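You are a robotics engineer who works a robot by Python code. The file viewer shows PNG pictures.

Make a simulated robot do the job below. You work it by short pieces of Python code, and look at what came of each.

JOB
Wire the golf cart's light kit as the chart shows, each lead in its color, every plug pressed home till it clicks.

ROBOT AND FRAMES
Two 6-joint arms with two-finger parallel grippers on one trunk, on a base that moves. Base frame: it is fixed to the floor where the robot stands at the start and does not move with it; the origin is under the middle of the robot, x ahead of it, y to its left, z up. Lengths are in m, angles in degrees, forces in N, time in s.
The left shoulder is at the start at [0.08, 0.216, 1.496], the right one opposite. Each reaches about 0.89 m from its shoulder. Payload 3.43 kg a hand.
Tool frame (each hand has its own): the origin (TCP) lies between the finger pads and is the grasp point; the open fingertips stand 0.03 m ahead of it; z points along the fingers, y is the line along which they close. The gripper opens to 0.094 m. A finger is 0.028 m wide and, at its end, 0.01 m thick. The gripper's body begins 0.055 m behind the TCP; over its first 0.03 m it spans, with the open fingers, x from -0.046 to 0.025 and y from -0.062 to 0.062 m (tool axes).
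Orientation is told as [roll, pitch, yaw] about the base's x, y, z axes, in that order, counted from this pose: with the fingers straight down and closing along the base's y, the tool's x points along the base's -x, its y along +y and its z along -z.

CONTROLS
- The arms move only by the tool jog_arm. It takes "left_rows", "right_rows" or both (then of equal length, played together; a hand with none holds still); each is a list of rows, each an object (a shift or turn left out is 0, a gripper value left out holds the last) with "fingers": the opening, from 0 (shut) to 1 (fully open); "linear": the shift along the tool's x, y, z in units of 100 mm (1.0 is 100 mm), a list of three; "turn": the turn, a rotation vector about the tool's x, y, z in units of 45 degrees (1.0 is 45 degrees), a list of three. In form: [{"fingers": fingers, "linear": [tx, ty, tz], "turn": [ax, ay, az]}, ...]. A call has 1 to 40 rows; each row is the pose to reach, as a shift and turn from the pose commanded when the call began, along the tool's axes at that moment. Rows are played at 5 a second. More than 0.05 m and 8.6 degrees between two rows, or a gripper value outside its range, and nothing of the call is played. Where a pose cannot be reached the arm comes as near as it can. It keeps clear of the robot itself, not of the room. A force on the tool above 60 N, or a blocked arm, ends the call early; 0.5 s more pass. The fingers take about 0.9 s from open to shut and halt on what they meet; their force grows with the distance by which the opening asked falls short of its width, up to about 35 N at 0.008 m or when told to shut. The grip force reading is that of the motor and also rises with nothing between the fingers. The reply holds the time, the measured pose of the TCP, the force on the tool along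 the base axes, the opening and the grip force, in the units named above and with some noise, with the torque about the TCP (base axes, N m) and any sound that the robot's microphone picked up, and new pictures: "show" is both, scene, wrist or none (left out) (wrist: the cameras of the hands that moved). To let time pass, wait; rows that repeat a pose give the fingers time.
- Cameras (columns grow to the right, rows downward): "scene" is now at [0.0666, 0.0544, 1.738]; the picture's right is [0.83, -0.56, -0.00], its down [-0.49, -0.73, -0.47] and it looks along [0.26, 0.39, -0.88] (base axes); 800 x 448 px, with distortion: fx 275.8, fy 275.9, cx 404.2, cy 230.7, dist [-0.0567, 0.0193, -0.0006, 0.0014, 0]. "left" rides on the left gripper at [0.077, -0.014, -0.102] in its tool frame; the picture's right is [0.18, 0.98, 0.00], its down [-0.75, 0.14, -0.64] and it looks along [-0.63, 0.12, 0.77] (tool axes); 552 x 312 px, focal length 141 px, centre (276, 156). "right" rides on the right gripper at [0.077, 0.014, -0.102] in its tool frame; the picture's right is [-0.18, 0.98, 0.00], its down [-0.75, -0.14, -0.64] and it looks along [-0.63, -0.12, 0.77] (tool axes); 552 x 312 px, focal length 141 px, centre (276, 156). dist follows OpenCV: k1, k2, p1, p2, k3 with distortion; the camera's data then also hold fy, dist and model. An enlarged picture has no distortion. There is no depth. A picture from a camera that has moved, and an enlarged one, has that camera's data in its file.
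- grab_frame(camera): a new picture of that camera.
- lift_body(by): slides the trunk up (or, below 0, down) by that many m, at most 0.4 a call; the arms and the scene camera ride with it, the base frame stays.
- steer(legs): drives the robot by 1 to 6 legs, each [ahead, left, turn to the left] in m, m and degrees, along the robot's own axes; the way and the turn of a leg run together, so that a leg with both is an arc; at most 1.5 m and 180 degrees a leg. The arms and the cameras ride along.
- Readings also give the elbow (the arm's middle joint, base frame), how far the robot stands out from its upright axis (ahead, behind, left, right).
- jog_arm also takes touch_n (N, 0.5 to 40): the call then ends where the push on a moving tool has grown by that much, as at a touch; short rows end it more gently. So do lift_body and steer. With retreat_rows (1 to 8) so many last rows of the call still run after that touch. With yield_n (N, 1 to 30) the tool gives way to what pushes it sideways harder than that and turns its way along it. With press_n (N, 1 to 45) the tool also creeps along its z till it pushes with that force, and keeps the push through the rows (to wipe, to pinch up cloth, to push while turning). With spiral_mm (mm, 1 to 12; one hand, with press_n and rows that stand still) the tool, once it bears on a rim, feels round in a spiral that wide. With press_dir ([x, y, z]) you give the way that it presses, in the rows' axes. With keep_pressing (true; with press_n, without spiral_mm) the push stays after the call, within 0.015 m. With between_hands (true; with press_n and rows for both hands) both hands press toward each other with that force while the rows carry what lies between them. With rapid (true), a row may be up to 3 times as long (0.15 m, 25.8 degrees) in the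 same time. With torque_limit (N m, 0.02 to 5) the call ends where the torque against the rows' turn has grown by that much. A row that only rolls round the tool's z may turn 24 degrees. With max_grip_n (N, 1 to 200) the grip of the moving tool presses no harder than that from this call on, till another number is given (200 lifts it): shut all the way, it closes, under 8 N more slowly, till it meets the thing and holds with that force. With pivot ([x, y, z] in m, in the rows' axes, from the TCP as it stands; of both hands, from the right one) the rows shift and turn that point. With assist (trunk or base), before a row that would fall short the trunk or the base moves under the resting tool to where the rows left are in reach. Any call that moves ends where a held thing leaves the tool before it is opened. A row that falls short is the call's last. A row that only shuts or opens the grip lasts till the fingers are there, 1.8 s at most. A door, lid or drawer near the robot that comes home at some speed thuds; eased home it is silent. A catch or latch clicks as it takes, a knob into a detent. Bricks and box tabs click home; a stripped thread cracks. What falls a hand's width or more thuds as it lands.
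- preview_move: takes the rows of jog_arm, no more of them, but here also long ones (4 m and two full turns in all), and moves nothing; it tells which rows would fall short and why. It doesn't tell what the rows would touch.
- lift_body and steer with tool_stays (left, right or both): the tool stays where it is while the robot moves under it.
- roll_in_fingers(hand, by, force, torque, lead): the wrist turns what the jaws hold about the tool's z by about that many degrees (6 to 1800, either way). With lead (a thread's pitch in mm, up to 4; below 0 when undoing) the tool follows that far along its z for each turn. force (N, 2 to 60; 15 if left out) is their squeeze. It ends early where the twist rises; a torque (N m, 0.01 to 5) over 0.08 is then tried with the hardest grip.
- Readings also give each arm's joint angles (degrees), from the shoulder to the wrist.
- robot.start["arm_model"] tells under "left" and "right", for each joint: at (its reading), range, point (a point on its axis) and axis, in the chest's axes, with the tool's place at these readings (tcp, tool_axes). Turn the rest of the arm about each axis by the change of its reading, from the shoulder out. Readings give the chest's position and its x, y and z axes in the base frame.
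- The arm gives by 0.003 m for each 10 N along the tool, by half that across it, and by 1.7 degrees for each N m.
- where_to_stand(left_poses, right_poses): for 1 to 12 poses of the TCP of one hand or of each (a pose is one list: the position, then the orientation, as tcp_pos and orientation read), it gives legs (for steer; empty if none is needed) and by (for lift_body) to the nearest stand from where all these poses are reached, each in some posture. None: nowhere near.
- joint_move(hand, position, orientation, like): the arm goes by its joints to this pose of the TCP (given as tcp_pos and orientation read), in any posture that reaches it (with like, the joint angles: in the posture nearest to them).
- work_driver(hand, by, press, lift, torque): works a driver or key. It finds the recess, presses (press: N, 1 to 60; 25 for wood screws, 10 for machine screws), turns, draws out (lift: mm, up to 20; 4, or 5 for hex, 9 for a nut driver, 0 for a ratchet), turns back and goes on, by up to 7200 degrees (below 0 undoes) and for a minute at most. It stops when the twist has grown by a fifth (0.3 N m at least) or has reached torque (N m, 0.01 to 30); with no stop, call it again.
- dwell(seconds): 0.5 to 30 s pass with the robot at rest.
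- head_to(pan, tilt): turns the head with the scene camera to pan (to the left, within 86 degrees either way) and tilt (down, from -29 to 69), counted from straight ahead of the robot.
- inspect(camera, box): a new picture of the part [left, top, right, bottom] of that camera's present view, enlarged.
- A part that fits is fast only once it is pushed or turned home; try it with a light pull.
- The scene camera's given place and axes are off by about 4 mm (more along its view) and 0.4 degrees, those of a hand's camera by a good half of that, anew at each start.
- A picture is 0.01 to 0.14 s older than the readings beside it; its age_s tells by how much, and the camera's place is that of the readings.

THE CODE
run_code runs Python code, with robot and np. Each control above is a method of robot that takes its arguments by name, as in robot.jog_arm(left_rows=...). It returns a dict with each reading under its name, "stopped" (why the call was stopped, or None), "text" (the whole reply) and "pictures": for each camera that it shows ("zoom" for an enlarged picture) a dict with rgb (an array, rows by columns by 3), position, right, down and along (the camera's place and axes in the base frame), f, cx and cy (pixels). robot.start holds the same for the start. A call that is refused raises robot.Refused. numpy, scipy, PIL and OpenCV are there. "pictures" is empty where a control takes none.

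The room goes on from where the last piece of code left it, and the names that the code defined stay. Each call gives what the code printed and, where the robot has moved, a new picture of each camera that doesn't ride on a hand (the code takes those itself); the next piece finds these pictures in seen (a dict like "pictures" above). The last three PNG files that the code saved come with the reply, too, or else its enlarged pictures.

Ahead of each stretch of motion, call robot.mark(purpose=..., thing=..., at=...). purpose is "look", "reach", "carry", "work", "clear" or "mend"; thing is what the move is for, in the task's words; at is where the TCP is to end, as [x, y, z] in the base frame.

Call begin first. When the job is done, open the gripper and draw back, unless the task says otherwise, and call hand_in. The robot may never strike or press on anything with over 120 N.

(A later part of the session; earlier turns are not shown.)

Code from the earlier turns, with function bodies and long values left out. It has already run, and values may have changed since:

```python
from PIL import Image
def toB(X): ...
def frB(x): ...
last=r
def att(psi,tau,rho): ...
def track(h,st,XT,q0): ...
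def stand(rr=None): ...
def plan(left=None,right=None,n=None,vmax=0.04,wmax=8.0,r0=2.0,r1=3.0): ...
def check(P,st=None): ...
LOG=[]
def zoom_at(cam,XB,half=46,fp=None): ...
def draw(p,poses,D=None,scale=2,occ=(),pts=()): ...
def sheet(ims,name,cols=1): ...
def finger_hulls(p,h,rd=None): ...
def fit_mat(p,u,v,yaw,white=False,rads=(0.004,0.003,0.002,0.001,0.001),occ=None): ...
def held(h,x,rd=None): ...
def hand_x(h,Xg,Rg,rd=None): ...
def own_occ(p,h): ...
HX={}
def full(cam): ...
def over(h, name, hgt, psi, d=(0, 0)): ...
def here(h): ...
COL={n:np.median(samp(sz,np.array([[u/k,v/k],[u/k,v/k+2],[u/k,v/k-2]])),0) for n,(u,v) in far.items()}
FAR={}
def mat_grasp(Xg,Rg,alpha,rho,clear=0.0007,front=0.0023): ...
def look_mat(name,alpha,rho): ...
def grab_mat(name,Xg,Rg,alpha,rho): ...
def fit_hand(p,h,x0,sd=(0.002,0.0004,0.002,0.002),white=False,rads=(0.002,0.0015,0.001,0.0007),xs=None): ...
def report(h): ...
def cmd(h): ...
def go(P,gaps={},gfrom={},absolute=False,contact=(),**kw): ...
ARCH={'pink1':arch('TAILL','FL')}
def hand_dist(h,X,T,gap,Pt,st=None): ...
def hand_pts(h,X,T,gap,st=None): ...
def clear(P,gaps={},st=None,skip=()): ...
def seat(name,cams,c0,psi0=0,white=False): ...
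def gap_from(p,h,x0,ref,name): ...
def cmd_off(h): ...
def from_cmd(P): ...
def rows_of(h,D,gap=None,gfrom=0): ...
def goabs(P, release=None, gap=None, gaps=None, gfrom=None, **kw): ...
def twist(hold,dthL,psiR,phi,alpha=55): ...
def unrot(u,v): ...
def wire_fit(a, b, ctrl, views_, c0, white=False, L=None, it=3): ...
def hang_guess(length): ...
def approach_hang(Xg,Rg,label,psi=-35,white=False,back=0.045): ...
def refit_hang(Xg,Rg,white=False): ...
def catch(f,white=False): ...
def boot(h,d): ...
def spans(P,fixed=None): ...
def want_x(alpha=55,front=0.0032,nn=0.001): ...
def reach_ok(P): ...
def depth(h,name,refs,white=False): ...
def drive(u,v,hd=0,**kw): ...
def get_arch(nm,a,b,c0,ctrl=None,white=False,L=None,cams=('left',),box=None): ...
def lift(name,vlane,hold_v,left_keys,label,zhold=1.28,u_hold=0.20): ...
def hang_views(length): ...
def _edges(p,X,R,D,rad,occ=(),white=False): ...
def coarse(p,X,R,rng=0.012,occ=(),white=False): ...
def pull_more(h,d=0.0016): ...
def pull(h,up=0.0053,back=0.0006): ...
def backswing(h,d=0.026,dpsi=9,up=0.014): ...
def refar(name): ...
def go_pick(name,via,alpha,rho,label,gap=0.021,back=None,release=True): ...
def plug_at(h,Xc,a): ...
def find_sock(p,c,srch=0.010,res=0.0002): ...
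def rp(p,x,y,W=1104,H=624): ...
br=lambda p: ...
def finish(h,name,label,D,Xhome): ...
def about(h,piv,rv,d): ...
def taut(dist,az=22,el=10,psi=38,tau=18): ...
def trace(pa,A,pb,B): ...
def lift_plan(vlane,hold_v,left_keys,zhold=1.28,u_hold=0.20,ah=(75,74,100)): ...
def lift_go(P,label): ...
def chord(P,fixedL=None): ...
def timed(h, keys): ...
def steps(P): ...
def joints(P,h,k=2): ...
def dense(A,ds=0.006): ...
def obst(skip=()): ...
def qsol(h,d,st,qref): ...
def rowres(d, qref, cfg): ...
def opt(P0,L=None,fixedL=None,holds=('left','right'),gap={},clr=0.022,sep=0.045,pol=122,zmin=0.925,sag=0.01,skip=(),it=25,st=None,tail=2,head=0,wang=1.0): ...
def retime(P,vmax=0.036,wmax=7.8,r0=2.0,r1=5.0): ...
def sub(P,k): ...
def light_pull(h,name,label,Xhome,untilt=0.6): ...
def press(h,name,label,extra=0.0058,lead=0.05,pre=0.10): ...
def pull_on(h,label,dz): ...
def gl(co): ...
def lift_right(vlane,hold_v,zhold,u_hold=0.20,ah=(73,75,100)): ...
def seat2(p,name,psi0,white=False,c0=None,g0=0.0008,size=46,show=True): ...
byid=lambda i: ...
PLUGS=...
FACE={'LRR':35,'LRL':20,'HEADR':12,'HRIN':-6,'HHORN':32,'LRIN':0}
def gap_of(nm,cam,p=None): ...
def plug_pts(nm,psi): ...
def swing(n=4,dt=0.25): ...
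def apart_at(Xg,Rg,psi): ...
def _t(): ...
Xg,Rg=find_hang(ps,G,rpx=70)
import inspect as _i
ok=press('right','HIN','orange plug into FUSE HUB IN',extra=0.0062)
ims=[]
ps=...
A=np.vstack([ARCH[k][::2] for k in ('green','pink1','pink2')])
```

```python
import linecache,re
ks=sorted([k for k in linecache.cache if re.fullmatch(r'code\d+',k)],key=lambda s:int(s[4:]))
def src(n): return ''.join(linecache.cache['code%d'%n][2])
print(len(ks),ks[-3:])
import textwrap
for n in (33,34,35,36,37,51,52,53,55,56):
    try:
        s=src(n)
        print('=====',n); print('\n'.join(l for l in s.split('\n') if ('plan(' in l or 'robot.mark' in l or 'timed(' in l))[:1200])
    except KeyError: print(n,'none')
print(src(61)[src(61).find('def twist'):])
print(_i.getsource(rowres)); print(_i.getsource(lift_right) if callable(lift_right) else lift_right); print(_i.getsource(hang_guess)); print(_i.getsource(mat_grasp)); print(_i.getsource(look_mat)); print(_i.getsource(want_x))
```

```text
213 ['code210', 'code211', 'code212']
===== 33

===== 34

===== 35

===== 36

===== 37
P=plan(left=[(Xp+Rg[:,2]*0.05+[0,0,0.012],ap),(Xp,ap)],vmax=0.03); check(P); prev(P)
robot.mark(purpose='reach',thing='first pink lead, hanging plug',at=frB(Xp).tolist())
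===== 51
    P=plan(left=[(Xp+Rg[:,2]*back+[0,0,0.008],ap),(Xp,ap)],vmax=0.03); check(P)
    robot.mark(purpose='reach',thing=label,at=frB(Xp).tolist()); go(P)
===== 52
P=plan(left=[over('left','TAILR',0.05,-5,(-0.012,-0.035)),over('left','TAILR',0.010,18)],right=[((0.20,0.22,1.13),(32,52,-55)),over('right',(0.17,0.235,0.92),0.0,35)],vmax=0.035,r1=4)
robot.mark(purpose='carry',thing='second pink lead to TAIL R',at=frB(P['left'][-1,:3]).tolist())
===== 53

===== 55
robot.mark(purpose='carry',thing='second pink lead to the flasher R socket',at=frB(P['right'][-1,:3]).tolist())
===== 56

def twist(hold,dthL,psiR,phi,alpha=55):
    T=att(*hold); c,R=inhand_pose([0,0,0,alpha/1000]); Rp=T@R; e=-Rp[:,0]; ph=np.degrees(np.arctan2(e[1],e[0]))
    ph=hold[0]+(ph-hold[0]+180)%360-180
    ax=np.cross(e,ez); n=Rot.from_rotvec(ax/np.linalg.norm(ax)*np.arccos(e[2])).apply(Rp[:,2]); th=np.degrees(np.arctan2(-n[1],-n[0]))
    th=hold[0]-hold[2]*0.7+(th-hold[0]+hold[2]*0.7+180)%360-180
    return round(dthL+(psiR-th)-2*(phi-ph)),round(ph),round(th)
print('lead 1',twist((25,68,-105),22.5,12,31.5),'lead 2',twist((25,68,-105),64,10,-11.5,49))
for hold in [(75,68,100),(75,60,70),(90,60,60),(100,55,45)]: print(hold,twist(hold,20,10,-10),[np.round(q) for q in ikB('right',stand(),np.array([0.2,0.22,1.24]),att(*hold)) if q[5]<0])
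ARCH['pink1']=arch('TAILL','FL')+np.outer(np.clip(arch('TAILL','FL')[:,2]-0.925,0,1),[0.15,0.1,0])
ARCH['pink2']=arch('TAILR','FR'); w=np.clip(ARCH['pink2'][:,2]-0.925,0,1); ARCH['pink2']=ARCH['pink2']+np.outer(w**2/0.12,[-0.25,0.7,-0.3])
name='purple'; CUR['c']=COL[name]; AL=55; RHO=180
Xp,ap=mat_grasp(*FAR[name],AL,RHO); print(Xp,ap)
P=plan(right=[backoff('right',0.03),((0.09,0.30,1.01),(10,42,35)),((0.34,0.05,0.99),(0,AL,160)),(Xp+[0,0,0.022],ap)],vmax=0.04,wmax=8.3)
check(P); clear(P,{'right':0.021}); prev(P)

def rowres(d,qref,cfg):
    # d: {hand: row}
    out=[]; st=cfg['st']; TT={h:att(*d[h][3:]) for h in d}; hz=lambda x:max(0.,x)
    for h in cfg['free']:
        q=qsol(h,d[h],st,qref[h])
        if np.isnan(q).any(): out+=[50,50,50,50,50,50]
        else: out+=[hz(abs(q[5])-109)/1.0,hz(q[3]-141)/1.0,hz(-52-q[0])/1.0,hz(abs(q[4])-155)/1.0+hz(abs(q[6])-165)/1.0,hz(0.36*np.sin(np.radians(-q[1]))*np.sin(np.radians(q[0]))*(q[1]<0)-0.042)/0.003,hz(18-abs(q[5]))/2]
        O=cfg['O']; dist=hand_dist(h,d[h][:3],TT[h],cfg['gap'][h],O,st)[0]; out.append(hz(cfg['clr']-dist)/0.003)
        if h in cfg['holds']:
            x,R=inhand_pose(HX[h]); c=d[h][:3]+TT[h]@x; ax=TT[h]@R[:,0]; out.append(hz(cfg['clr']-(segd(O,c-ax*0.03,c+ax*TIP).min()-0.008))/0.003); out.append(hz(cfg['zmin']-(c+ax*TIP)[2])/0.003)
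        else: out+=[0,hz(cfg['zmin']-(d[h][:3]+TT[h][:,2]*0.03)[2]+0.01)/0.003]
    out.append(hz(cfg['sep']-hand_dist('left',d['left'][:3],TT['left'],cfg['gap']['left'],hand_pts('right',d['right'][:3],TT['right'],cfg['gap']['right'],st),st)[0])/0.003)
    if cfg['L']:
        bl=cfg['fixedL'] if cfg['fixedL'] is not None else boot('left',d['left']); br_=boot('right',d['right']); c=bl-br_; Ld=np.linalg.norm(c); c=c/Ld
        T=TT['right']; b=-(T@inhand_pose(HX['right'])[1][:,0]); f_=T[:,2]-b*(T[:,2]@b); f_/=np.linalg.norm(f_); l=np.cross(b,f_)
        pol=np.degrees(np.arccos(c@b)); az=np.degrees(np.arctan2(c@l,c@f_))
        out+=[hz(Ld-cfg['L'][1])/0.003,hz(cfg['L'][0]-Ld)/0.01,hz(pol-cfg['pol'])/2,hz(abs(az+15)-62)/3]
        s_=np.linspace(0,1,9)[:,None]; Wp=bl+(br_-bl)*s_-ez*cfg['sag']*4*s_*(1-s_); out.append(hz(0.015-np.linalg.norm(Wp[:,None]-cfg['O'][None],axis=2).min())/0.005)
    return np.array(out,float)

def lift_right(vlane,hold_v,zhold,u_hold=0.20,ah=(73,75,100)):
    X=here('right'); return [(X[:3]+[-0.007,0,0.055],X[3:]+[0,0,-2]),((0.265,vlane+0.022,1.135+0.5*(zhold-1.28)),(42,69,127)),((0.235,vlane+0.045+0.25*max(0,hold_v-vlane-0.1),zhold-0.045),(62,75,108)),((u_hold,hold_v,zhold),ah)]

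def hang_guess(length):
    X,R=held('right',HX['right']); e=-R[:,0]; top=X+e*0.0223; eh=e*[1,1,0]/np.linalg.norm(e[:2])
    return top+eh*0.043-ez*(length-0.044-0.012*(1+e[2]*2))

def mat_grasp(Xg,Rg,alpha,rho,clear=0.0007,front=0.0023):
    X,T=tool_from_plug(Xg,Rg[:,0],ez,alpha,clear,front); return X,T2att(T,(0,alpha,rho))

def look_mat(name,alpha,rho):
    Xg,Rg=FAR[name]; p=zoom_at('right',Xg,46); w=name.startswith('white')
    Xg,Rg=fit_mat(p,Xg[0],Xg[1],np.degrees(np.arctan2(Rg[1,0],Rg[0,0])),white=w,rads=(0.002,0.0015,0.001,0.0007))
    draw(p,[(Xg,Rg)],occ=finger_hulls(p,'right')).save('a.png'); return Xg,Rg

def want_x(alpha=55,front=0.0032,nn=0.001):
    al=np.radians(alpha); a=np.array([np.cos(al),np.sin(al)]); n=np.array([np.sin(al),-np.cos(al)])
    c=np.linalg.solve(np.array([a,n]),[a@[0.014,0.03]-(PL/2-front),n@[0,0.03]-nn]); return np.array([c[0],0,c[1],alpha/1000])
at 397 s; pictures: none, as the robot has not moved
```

```python
print('lead 1',twist((25,68,-105),22.5,12,31.5),'lead 2',twist((25,68,-105),64,10,-11.5,49))
print('yellow -180',twist((25,68,-105),68,35,-9),' +180',twist((73,75,100),68,35,-9))
print('yellow other order -180',twist((25,68,-105),45,28,171),' +180',twist((73,75,100),45,28,171))
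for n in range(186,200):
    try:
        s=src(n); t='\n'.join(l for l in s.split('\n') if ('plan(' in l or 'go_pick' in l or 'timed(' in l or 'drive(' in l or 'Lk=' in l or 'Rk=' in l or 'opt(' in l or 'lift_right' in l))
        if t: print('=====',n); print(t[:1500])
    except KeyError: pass
name='yellow'; refar(name); print(FAR[name])
```

```text
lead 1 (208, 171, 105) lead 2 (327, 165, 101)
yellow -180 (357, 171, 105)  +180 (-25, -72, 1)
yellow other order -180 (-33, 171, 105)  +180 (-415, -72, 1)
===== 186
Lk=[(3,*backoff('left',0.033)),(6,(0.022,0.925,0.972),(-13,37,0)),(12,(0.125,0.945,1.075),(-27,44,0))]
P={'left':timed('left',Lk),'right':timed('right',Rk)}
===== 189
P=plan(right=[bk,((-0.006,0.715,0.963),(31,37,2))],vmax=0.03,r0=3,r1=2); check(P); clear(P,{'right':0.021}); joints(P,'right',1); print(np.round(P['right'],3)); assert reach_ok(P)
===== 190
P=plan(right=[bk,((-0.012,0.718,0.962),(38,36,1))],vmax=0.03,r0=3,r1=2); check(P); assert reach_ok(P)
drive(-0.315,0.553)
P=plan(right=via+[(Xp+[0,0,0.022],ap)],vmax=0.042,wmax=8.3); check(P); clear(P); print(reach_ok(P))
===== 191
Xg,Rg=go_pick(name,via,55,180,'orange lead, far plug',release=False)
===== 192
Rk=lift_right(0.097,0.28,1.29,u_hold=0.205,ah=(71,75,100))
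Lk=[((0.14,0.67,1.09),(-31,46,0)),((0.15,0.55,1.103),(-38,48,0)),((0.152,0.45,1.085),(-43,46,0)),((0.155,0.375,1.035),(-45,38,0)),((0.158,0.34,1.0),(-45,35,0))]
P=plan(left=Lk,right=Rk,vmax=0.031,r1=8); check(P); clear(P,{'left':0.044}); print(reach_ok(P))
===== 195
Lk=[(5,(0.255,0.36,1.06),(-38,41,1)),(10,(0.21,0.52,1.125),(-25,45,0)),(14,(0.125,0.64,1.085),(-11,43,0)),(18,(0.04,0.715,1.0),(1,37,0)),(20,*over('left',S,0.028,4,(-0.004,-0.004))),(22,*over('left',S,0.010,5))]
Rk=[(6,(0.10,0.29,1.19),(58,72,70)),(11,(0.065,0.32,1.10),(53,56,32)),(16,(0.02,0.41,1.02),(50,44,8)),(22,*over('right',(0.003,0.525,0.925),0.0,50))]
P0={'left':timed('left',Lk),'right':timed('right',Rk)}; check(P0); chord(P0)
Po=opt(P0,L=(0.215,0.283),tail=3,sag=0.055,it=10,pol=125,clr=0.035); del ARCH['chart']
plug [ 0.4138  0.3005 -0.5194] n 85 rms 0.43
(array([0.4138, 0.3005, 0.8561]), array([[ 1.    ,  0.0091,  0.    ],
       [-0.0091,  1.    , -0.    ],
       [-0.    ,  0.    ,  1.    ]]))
at 397 s; pictures: b.png
```

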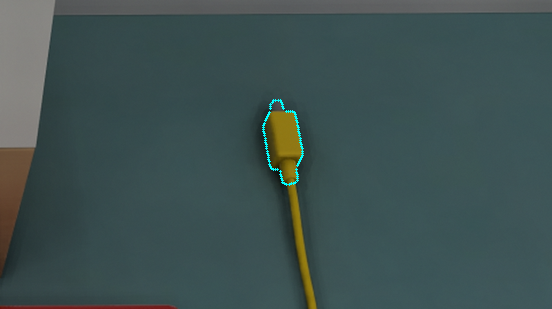

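```python
Xp,ap=mat_grasp(*FAR[name],55,180); print(Xp,ap)
bk=backswing('right',0.030,6,0.02); print(bk)
via=[((-0.012,0.565,0.962),(33,35,6)),((0.0,0.46,0.975),(33,39,22)),((0.07,0.36,1.0),(24,45,55)),((0.20,0.315,1.02),(12,51,110)),((0.33,0.305,0.98),(2,55,163))]
P=plan(right=[bk]+via+[(Xp+[0,0,0.022],ap)],vmax=0.042,wmax=8.3); check(P); joints(P,'right'); clear(P,{'right':0.02}); steps(P)
qp=track('right',stand(),[(d[:3],att(*d[3:])) for d in P['right']],last['right_joint angles'])[-1]
print(track('right',stand(),[(Xp,att(*ap))],qp).round())
for hv in (0.30,0.33):
  for ah in ((71,75,100),(60,75,100)):
    q=qp
    q=track('right',stand(),[(np.array([0.265,0.32,1.14]),att(42,69,127)),(np.array([0.205,hv,1.29]),att(*ah))],q)[-1]
    for v0 in (0.605,0.55,0.5,0.445):
        q=track('right',(-0.317,v0,0,1.40),[(np.array([0.205,hv,1.29]),att(*ah))],q)[-1]; print(hv,ah,v0,q.round())
for v0 in (0.605,0.445):
    print(v0,track('left',(-0.317,v0,0,1.40),[(np.array([0.19,0.29,1.0]),att(-40,35,0))],last['left_joint angles']).round())
print([ (round(l['time_s'],1),np.round(toB(np.array(l['left_tcp_pos'])),3).tolist(),np.round(toB(np.array(l['right_tcp_pos'])),3).tolist()) for l in LOG[-16:-6]])
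```

```text
[0.3916 0.3007 0.8794] [ -0.5194  55.     180.    ]
(array([-0.0078,  0.5973,  0.946 ]), array([26.6011, 31.7521,  0.3079]))
right 29 rows; margin 5.3 max step 18.7 end [ 11.  19.   0.  68.  15. -34. 161.]
[[-50 -20   0 127 -14 -79  27]
 [-37 -31   0 139  -2 -72  12]
 [ -3 -37   0 142  19 -71 -10]
 [ 19 -32   0 141  31 -80 -13]
 [ 26 -26   0 138  34 -83   0]
 [ 27 -21   0 135  33 -82  17]
 [ 26 -16   0 132  32 -80  35]
 [ 24 -11   0 129  30 -78  54]
 [ 22  -7   0 125  28 -75  72]
 [ 19  -3   0 120  24 -70  91]
 [ 17   0   0 114  22 -65 109]
 [ 15   4   0 106  18 -59 127]
 [ 13   9   0  96  15 -52 145]
 [ 11  16   0  77  15 -40 158]
 [ 11  19   0  68  15 -34 161]]
   right to green 23 mm tips row 2 | end 146 forearm
   right to blue 8 mm fingers row 0 | end 213 forearm
   right to plugs 8 mm tips row 0 | end 202 forearm
   right to orange 10 mm tips row 0 | end 246 forearm
   hands apart 91 mm body row 0
   right path 0.684 steps mm [15, 31, 42, 42, 42, 35, 29, 26, 23, 20, 18, 18, 18, 18, 18, 18, 18, 18, 17, 17, 17, 18, 19, 21, 24, 35, 35, 22, 8] deg [2, 6, 6, 6, 7, 8, 8, 8, 8, 8, 8, 8, 8, 8, 8, 8, 8, 8, 8, 8, 8, 8, 8, 8, 8, 8, 6, 3, 1]
[[ 11.  20.   0.  63.  17. -29. 159.]]
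0.3 (71, 75, 100) 0.605 [  36.   35.    0.  106.   93. -112.   59.]
0.3 (71, 75, 100) 0.55 [  30.   31.    0.  112.   90. -109.   62.]
0.3 (71, 75, 100) 0.5 [  24.   29.    0.  117.   86. -105.   65.]
0.3 (71, 75, 100) 0.445 [  17.   27.    0.  121.   80. -102.   67.]
0.3 (60, 75, 100) 0.605 [  37.   30.    0.  114.   87. -106.   63.]
0.3 (60, 75, 100) 0.55 [  31.   27.    0.  120.   83. -103.   67.]
0.3 (60, 75, 100) 0.5 [  24.   25.    0.  125.   78. -100.   70.]
0.3 (60, 75, 100) 0.445 [ 16.  23.   0. 129.  71. -97.  72.]
0.33 (71, 75, 100) 0.605 [  33.   33.    0.  109.   92. -110.   61.]
0.33 (71, 75, 100) 0.55 [  27.   30.    0.  115.   88. -107.   64.]
0.33 (71, 75, 100) 0.5 [  21.   28.    0.  120.   83. -103.   66.]
0.33 (71, 75, 100) 0.445 [  13.   26.    0.  123.   77. -100.   69.]
0.33 (60, 75, 100) 0.605 [  34.   29.    0.  118.   85. -105.   65.]
0.33 (60, 75, 100) 0.55 [  27.   26.    0.  123.   80. -101.   68.]
0.33 (60, 75, 100) 0.5 [ 20.  24.   0. 127.  74. -98.  71.]
0.33 (60, 75, 100) 0.445 [ 12.  22.   0. 130.  67. -95.  74.]
0.605 [[-53.  37.   0.  66.  -8. -69.  14.]]
0.445 [[-41.  18.   0.  98.  -1. -80.   1.]]
[(364.0, [0.125, 0.778, 1.073], [0.414, 0.099, 0.901]), (365.5, [0.125, 0.778, 1.073], [0.414, 0.096, 0.881]), (366.5, [0.125, 0.778, 1.073], [0.414, 0.096, 0.881]), (372.0, [0.157, 0.343, 0.998], [0.205, 0.279, 1.29]), (377.4, [0.228, 0.254, 0.994], [0.205, 0.279, 1.29]), (378.5, [0.23, 0.259, 0.993], [0.205, 0.279, 1.29]), (383.4, [0.023, 0.739, 0.945], [-0.013, 0.507, 0.97]), (385.7, [0.025, 0.739, 0.924], [-0.014, 0.506, 0.97]), (386.6, [0.025, 0.739, 0.924], [-0.012, 0.505, 0.97]), (387.1, [0.025, 0.739, 0.924], [-0.012, 0.506, 0.969])]
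at 397 s; pictures: none, as the robot has not moved
```

```python
p=zoom_at('scene',np.array([0.38,0.36,0.93]),60)
pts=[[u,v,z] for u,v,z in ((0.349,0.39,0.85),(0.349,0.38,0.85),(0.349,0.40,0.85),(0.349,0.36,0.85))]
draw(p,[FAR[name]],pts=np.array(pts),scale=1.3).save('a.png')
print(p['rgb'].shape)
fs=full('scene'); Image.fromarray(fs['rgb']).crop((290,80,530,310)).resize((960,920),Image.LANCZOS).save('b.png')
```

```text
(448, 800, 3)
at 397 s; pictures: a.png, b.png
```

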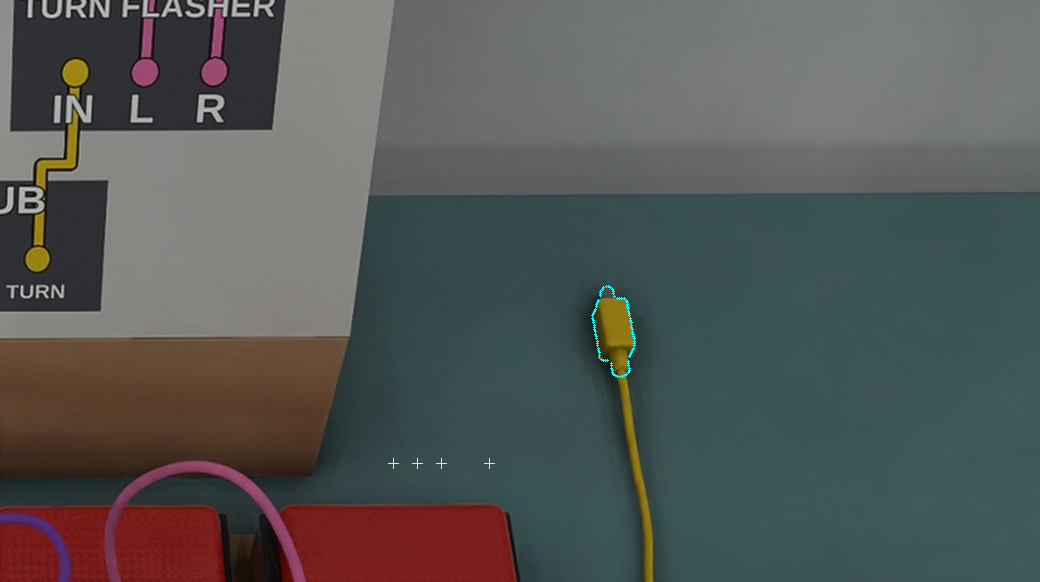

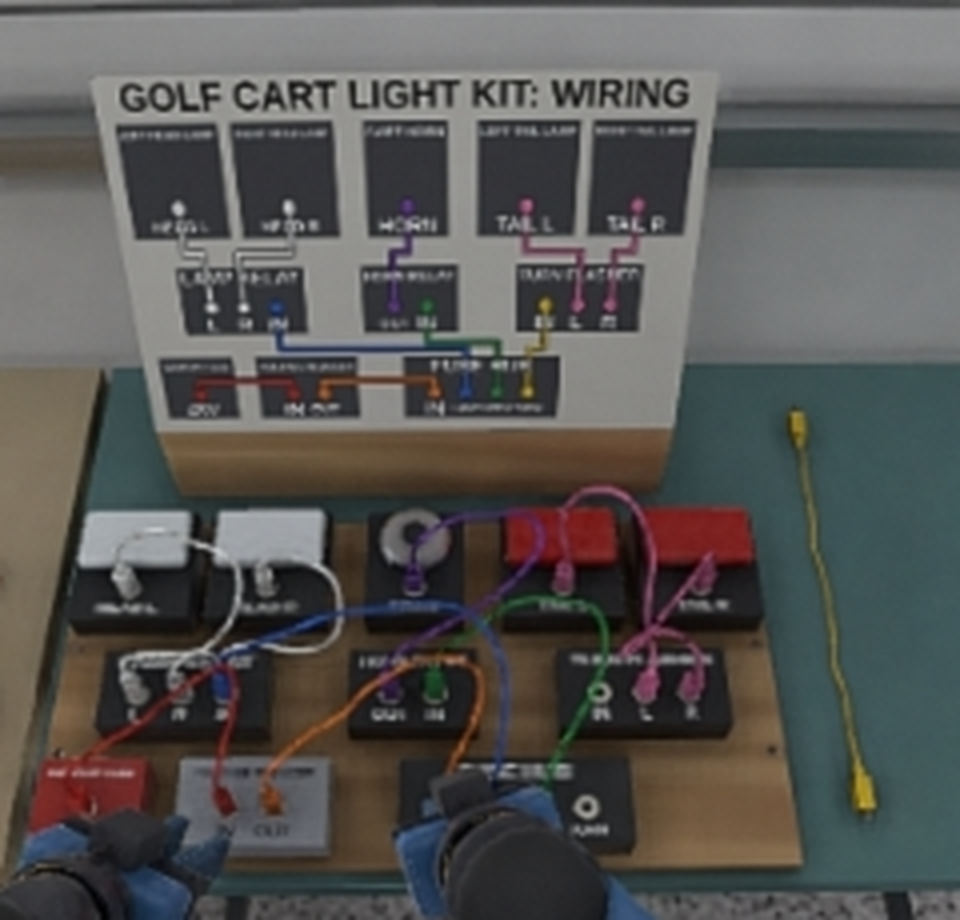

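```python
Xg,Rg=go_pick(name,via,55,180,'yellow lead, far plug',gap=0.021,back=bk)
print(Xg)
```

```text
[0.3916 0.3007 0.8794] [ -0.5194  55.     180.    ]
right 29 rows; margin 5.3 max step 18.7 end [ 11.  19.   0.  68.  15. -34. 161.]
   right to green 23 mm tips row 2 | end 146 forearm
   right to blue 8 mm fingers row 0 | end 213 forearm
   right to plugs 8 mm tips row 0 | end 202 forearm
   right to orange 10 mm tips row 0 | end 246 forearm
   hands apart 91 mm body row 0
right hand would fall short: row 7, 8, 9, 10, 11, 12, 13, 14, 15, 16, 17, 18, 19, 20, 21, 22, 23, 24, 25, 26, 27, 28, 29 (row 7: the arm would meet the robot's body; short by 0.015 m and 4.0 degrees; another posture of the arm reaches the last pose; with assist the robot looks for a place from which the rows are in reach)
Traceback (most recent call last):
  File "code217", line 1, in <module>
    Xg,Rg=go_pick(name,via,55,180,'yellow lead, far plug',gap=0.021,back=bk)
          ~~~~~~~^^^^^^^^^^^^^^^^^^^^^^^^^^^^^^^^^^^^^^^^^^^^^^^^^^^^^^^^^^^
  File "code88", line 18, in go_pick
    check(P); clear(P,{'right':gap}); assert reach_ok(P)
                                             ~~~~~~~~^^^
AssertionError
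at 397 s; pictures: scene
```

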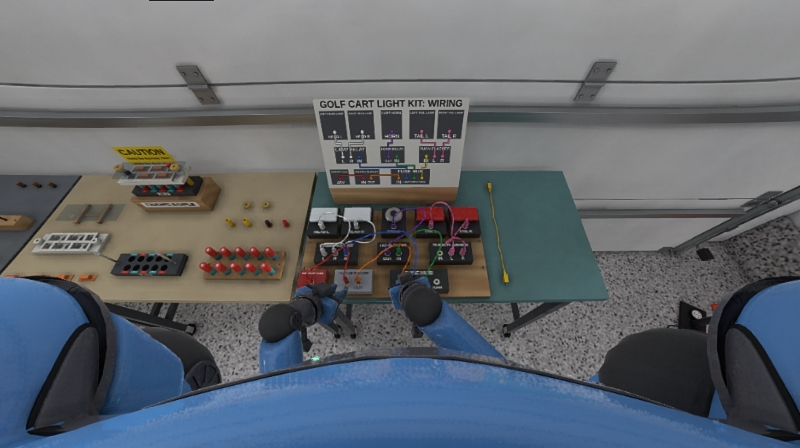

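```python
via=[((-0.011,0.565,0.962),(29,35,6)),((0.008,0.475,0.975),(21,39,20)),((0.085,0.375,1.0),(10,46,52)),((0.21,0.32,1.02),(4,52,108)),((0.33,0.305,0.98),(1,55,162))]
P=plan(right=[bk]+via+[(Xp+[0,0,0.022],ap)],vmax=0.042,wmax=8.3); check(P); clear(P,{'right':0.021}); steps(P)
Q=track('right',stand(),[(d[:3],att(*d[3:])) for d in P['right']],last['right_joint angles']); print(np.round(0.36*np.sin(np.radians(-Q[:,1]))*np.sin(np.radians(Q[:,0]))*1000)[:16], Q[:12,3].round())
print(reach_ok(P))
```

```text
right 29 rows; margin 5.2 max step 10.1 end [ 11.  19.   0.  68.  15. -34. 161.]
   right to green 22 mm tips row 2 | end 146 forearm
   right to blue 8 mm fingers row 0 | end 213 forearm
   right to plugs 9 mm tips row 0 | end 202 forearm
   right to orange 9 mm tips row 0 | end 246 forearm
   hands apart 91 mm body row 0
   right path 0.664 steps mm [14, 30, 40, 38, 32, 28, 27, 26, 25, 23, 21, 20, 19, 19, 18, 18, 18, 17, 17, 16, 17, 17, 19, 21, 23, 35, 34, 21, 8] deg [2, 4, 7, 8, 8, 8, 8, 8, 8, 8, 8, 8, 8, 8, 8, 8, 8, 8, 8, 8, 8, 8, 8, 8, 8, 8, 6, 3, 1]
[ -93. -110. -120. -103.  -74.  -41.   -9.   14.   28.   34.   36.   35.   32.   28.   24.   20.] [127. 133. 138. 140. 141. 142. 142. 141. 140. 139. 137. 136.]
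every row is in reach
True
at 397 s; pictures: scene
```

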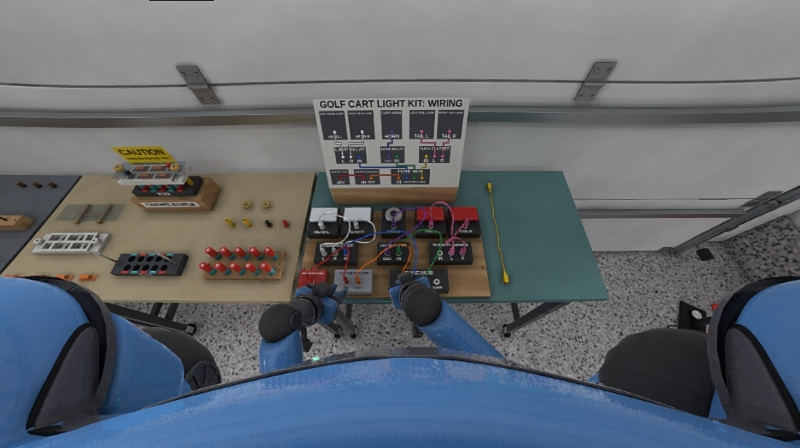

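```python
Xg,Rg=go_pick(name,via,55,180,'yellow lead, far plug',gap=0.021,back=bk)
print(Xg)
q=zoom_at('scene',np.array([0.09,0.62,0.92]),100); Image.fromarray(q['rgb']).save('b.png')
```

```text
[0.3916 0.3007 0.8794] [ -0.5194  55.     180.    ]
right 29 rows; margin 5.2 max step 10.1 end [ 11.  19.   0.  68.  15. -34. 161.]
   right to green 22 mm tips row 2 | end 146 forearm
   right to blue 8 mm fingers row 0 | end 213 forearm
   right to plugs 9 mm tips row 0 | end 202 forearm
   right to orange 9 mm tips row 0 | end 246 forearm
   hands apart 91 mm body row 0
every row is in reach
t 404.3 stopped None stand [-0.3185  0.6052 -0.105   1.4003]
  left [-0.0158  0.7894  0.9562] [-25.   35.1  -0.1] F [0.5 0.2 0.1] gap 0.0211 0.0 q [8.9, -39.4, 0.0, 140.9, 19.6, -72.1, -34.8]
  right [0.3877 0.3001 0.9011] [ -1.   55.1 179.5] F [ 0.6 -1.   0.7] gap 0.0211 0.1 q [10.5, 18.6, 0.0, 69.1, 14.4, -33.8, 161.9]
  > right joints allow a turn about the tool's z of: [10.0, -330.0]
   right measured - commanded mm [-2.7 -0.1 -0.7] deg [-0.28 -0.07 -0.17] 6
plug [ 0.4143  0.3004 -0.5549] n 100 rms 0.61
[0.4143 0.3004 0.8561]
at 404 s; pictures: scene, a.png, b.png
```

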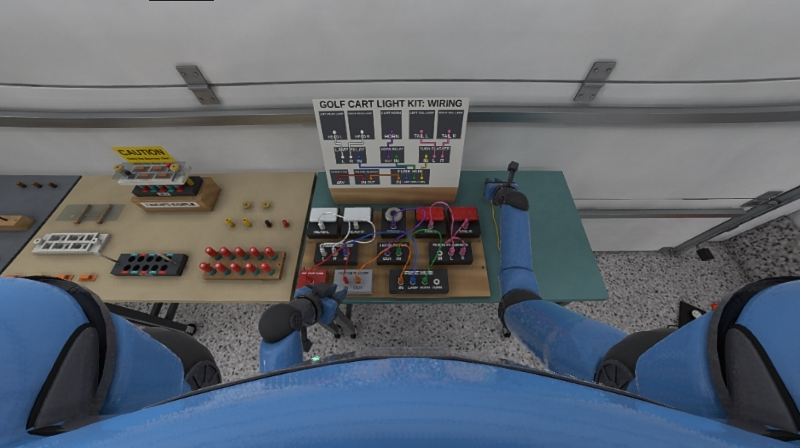

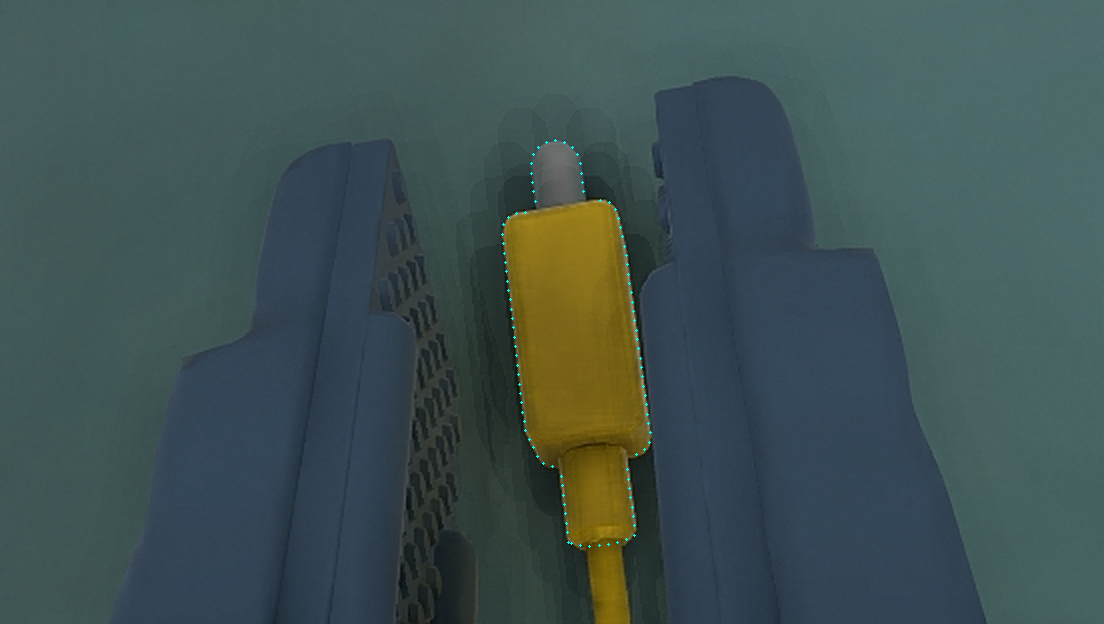

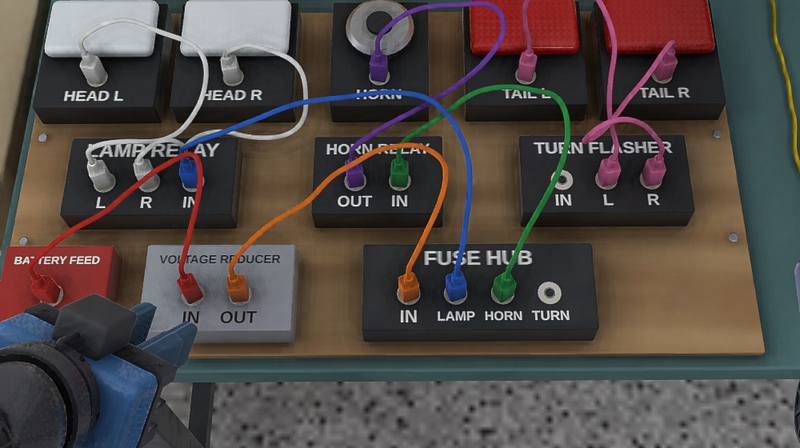

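```python
robot.mark(purpose='reach',thing='yellow lead, far plug',at=frB(mat_grasp(Xg,Rg,55,180)[0]).tolist())
print(grab_mat(name,Xg-Rg[:,0]*0.0007,Rg,55,180))
ims=[]
for nm,cam in (('HIN','left'),('HLAMP','left'),('HHORN','left'),('VIN','left')):
    im,g=gap_of(nm,cam); ims.append(im)
sheet(ims,'b.png',4)
```

```text
t 405.7 stopped None stand [-0.3184  0.605  -0.105   1.4003]
  left [-0.0157  0.7893  0.9563] [-24.9  35.1  -0. ] F [0. 0. 0.] gap 0.0211 0.1 q [8.9, -39.4, 0.0, 140.9, 19.6, -72.1, -34.8]
  right [0.3942 0.2995 0.8792] [ -0.7  55.  180.1] F [-1.1  0.3 -0.1] gap 0.0211 0.2 q [10.5, 20.8, 0.0, 61.8, 17.1, -29.0, 159.3]
  > right joints allow a turn about the tool's z of: [10.0, -330.0]
   right measured - commanded mm [ 0.3 -0.8 -0.9] deg [-0.14 -0.06 -0.3 ] 7
off mm [ 2.8 -1.2 -0.2]
t 406.7 stopped None stand [-0.3186  0.6051 -0.105   1.4003]
  left [-0.0158  0.7894  0.9563] [-24.9  35.1  -0. ] F [0.3 0.2 0. ] gap 0.0211 0.1 q [8.9, -39.4, 0.0, 140.9, 19.6, -72.1, -34.8]
  right [0.3944 0.2993 0.8788] [ -0.7  55.  180.1] F [-0.2 -0.8  1.2] gap 0.0111 35.0 q [10.5, 20.9, 0.0, 61.5, 17.1, -28.9, 159.2]
  > right joints allow a turn about the tool's z of: [10.0, -330.0]
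   right measured - commanded mm [ 0.6 -0.6 -1.2] deg [-0.12 -0.06 -0.25] 8
in hand [-7.22 -0.09 28.66 55.06] from [-7.58  0.   28.72 55.02] n 56 rms 0.73
right plug front clear of fingertips mm -0.55 tip edge middle at n 5.15
True
HIN left gap 0.65 +- 0.07 face 21 side -0.13 tilt [ 0.1 -0.3] inl 82 / 86 ring shift mm [ 0.09 -0.48] px/mm 2.9
HLAMP left gap 0.72 +- 0.07 face 20 side 0.08 tilt [-0.9  1.1] inl 86 / 86 ring shift mm [ 0.15 -0.49] px/mm 2.7
HHORN left gap 0.79 +- 0.07 face 32 side -0.15 tilt [ 0.2 -0.6] inl 83 / 86 ring shift mm [ 0.16 -0.55] px/mm 2.5
VIN left gap 0.34 +- 0.08 face 37 side -0.15 tilt [-0.2  0.3] inl 62 / 73 ring shift mm [ 0.21 -0.15] px/mm 4.0
at 407 s; pictures: scene, a.png, b.png
```

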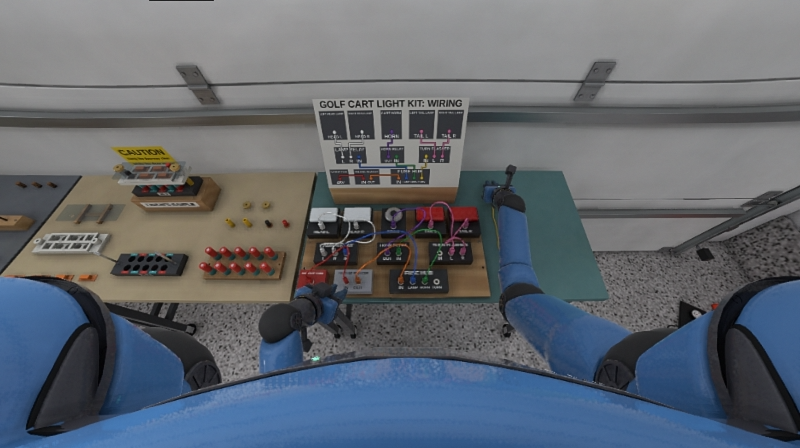

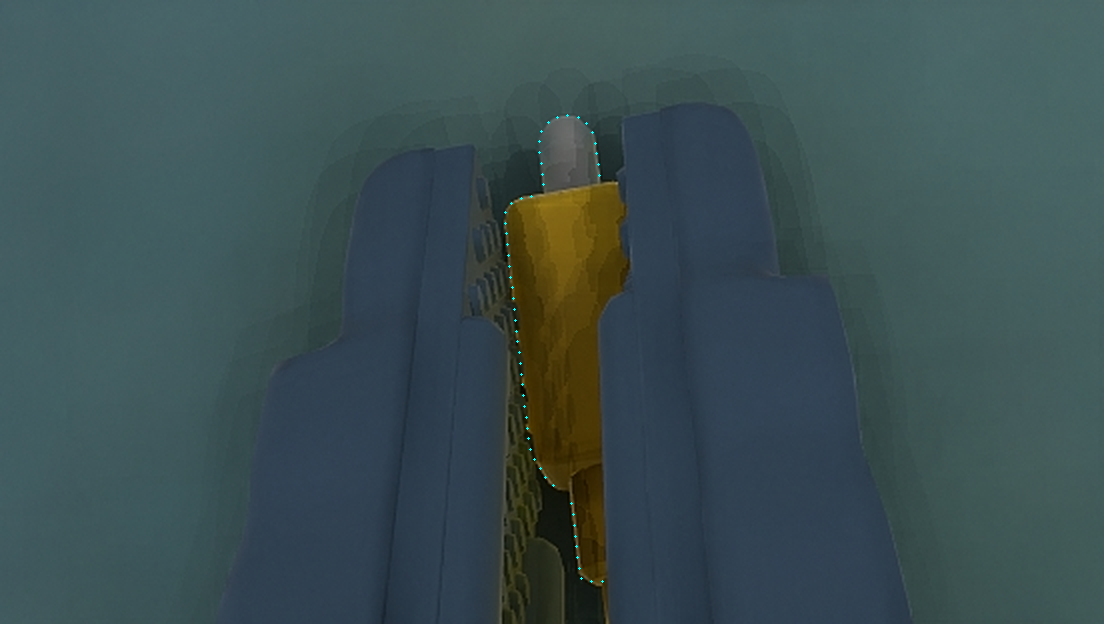

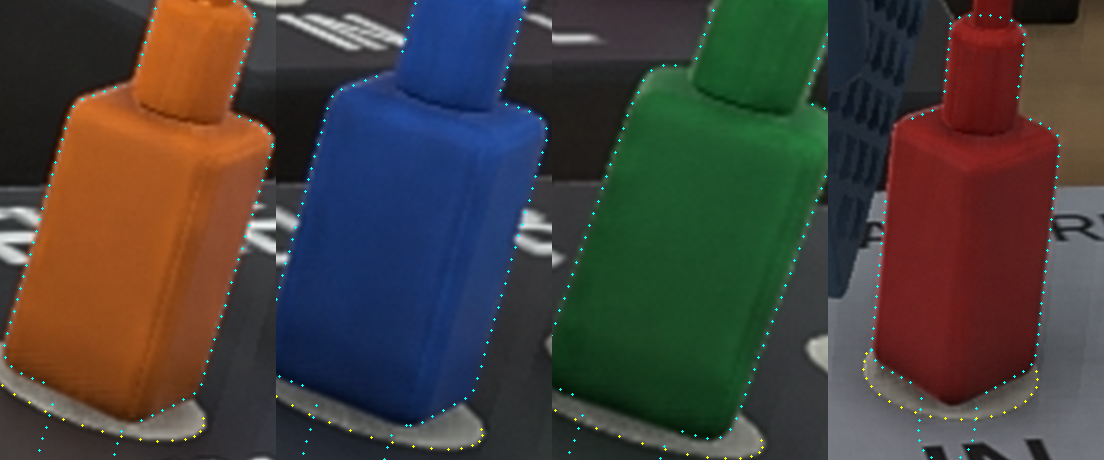

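```python
robot.mark(purpose='mend',thing='grip on the yellow far plug',at=frB(here('right')[:3]+[-0.0035,0,0]).tolist())
X0=here('right'); D=np.array([X0+[0,0,0.0003,0,0,0],X0+[-0.0035,0.0003,0.0006,0,0,0],X0+[-0.0035,0.0003,0.0005,0,0,0]])
go({'right':D},gaps={'right':0.018})
p=zoom_at('right',Xg,46); Xg2,Rg2=fit_mat(p,Xg[0],Xg[1],np.degrees(np.arctan2(Rg[1,0],Rg[0,0])),rads=(0.002,0.0015,0.001,0.0007))
draw(p,[(Xg2,Rg2)],occ=finger_hulls(p,'right')).save('a.png'); HX['right']=hand_x('right',Xg2,Rg2); print(HX['right']*1000); report('right')
```

```text
t 407.9 stopped None stand [-0.3186  0.6051 -0.105   1.4003]
  left [-0.0158  0.7894  0.9563] [-24.9  35.1  -0. ] F [-0.   0.2  0.2] gap 0.0211 0.1 q [8.9, -39.4, 0.0, 140.9, 19.6, -72.1, -34.8]
  right [0.3912 0.302  0.8795] [ -0.8  55.1 180. ] F [-0.6 -0.1  0.1] gap 0.0182 0.0 q [10.4, 20.0, 0.0, 63.1, 16.5, -29.5, 159.9]
  > right joints allow a turn about the tool's z of: [10.0, -330.0]
   right measured - commanded mm [ 0.9  1.7 -0.9] deg [-0.17 -0.1  -0.25] 9
plug [ 0.4138  0.3013 -0.3807] n 81 rms 0.59
[-6.2641  0.     31.8822 55.0716]
right plug front clear of fingertips mm 2.64 tip edge middle at n 6.21
at 408 s; pictures: scene, a.png
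```

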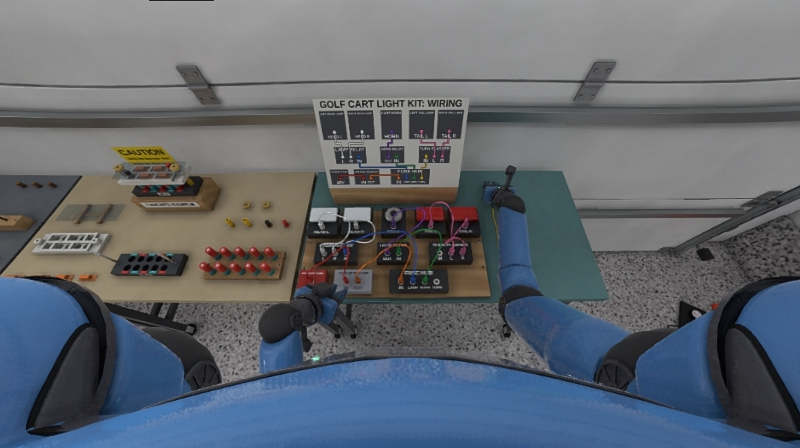

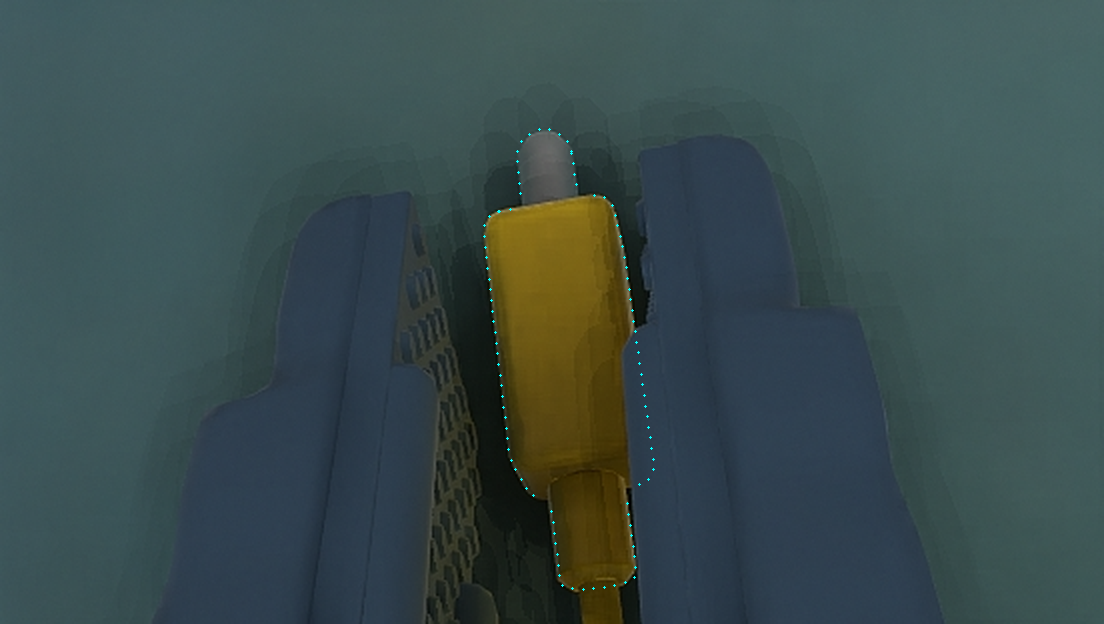

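```python
go({'right':np.array([here('right')+[0,0,-0.0002,0,0,0]])},gaps={'right':0.0})
p=zoom_at('right',Xg2,46); HX['right']=fit_hand(p,'right',hand_x('right',Xg2,Rg2),sd=(0.001,0.0004,0.001,0.0005)); report('right')
draw(p,[held('right',HX['right'])],occ=own_occ(p,'right')).save('a.png')
ARCH['orange']=wire_fit('VOUT','HIN',np.array([[0.045,0.735,0.96],[0.058,0.705,0.99],[0.07,0.665,1.015],[0.075,0.63,1.02],[0.065,0.605,1.0],[0.05,0.613,0.96]]),[zoom_at('scene',np.array([0.06,0.67,0.97]),70)],COL['orange'],L=0.30)
print(np.round(ARCH['orange'][[9,16,22,29,36]],3))
ps=[zoom_at('scene',np.array([0.06,0.70,0.97]),80),zoom_at('left',np.array([0.06,0.70,0.97]),130)]
sheet([draw(p,[],pts=np.vstack([ARCH[k][::2] for k in('orange','red','blue')]),scale=800/p['rgb'].shape[1]).rotate(0 if p['cam']=='scene' else 180) for p in ps],'b.png',1)
```

```text
t 408.7 stopped None stand [-0.3185  0.605  -0.105   1.4003]
  left [-0.0157  0.7894  0.9563] [-24.9  35.1  -0. ] F [0.5 0.3 0.6] gap 0.0211 0.1 q [8.9, -39.4, 0.0, 140.9, 19.6, -72.1, -34.8]
  right [0.3912 0.3021 0.879 ] [ -0.8  55.1 180. ] F [ 0.3 -0.1  1. ] gap 0.0111 34.6 q [10.4, 20.1, 0.0, 63.0, 16.6, -29.5, 159.9]
  > right joints allow a turn about the tool's z of: [10.0, -330.0]
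   right measured - commanded mm [ 0.9  1.6 -1.2] deg [-0.15 -0.07 -0.22] 10
in hand [-6.03 -0.07 31.95 55.2 ] from [-5.84  0.   31.59 55.06] n 56 rms 0.71
right plug front clear of fingertips mm 2.87 tip edge middle at n 6.06
[[0.049 0.726 0.966]
 [0.067 0.685 0.999]
 [0.087 0.645 1.02 ]
 [0.09  0.597 1.005]
 [0.056 0.607 0.966]]
at 409 s; pictures: scene, a.png, b.png
```

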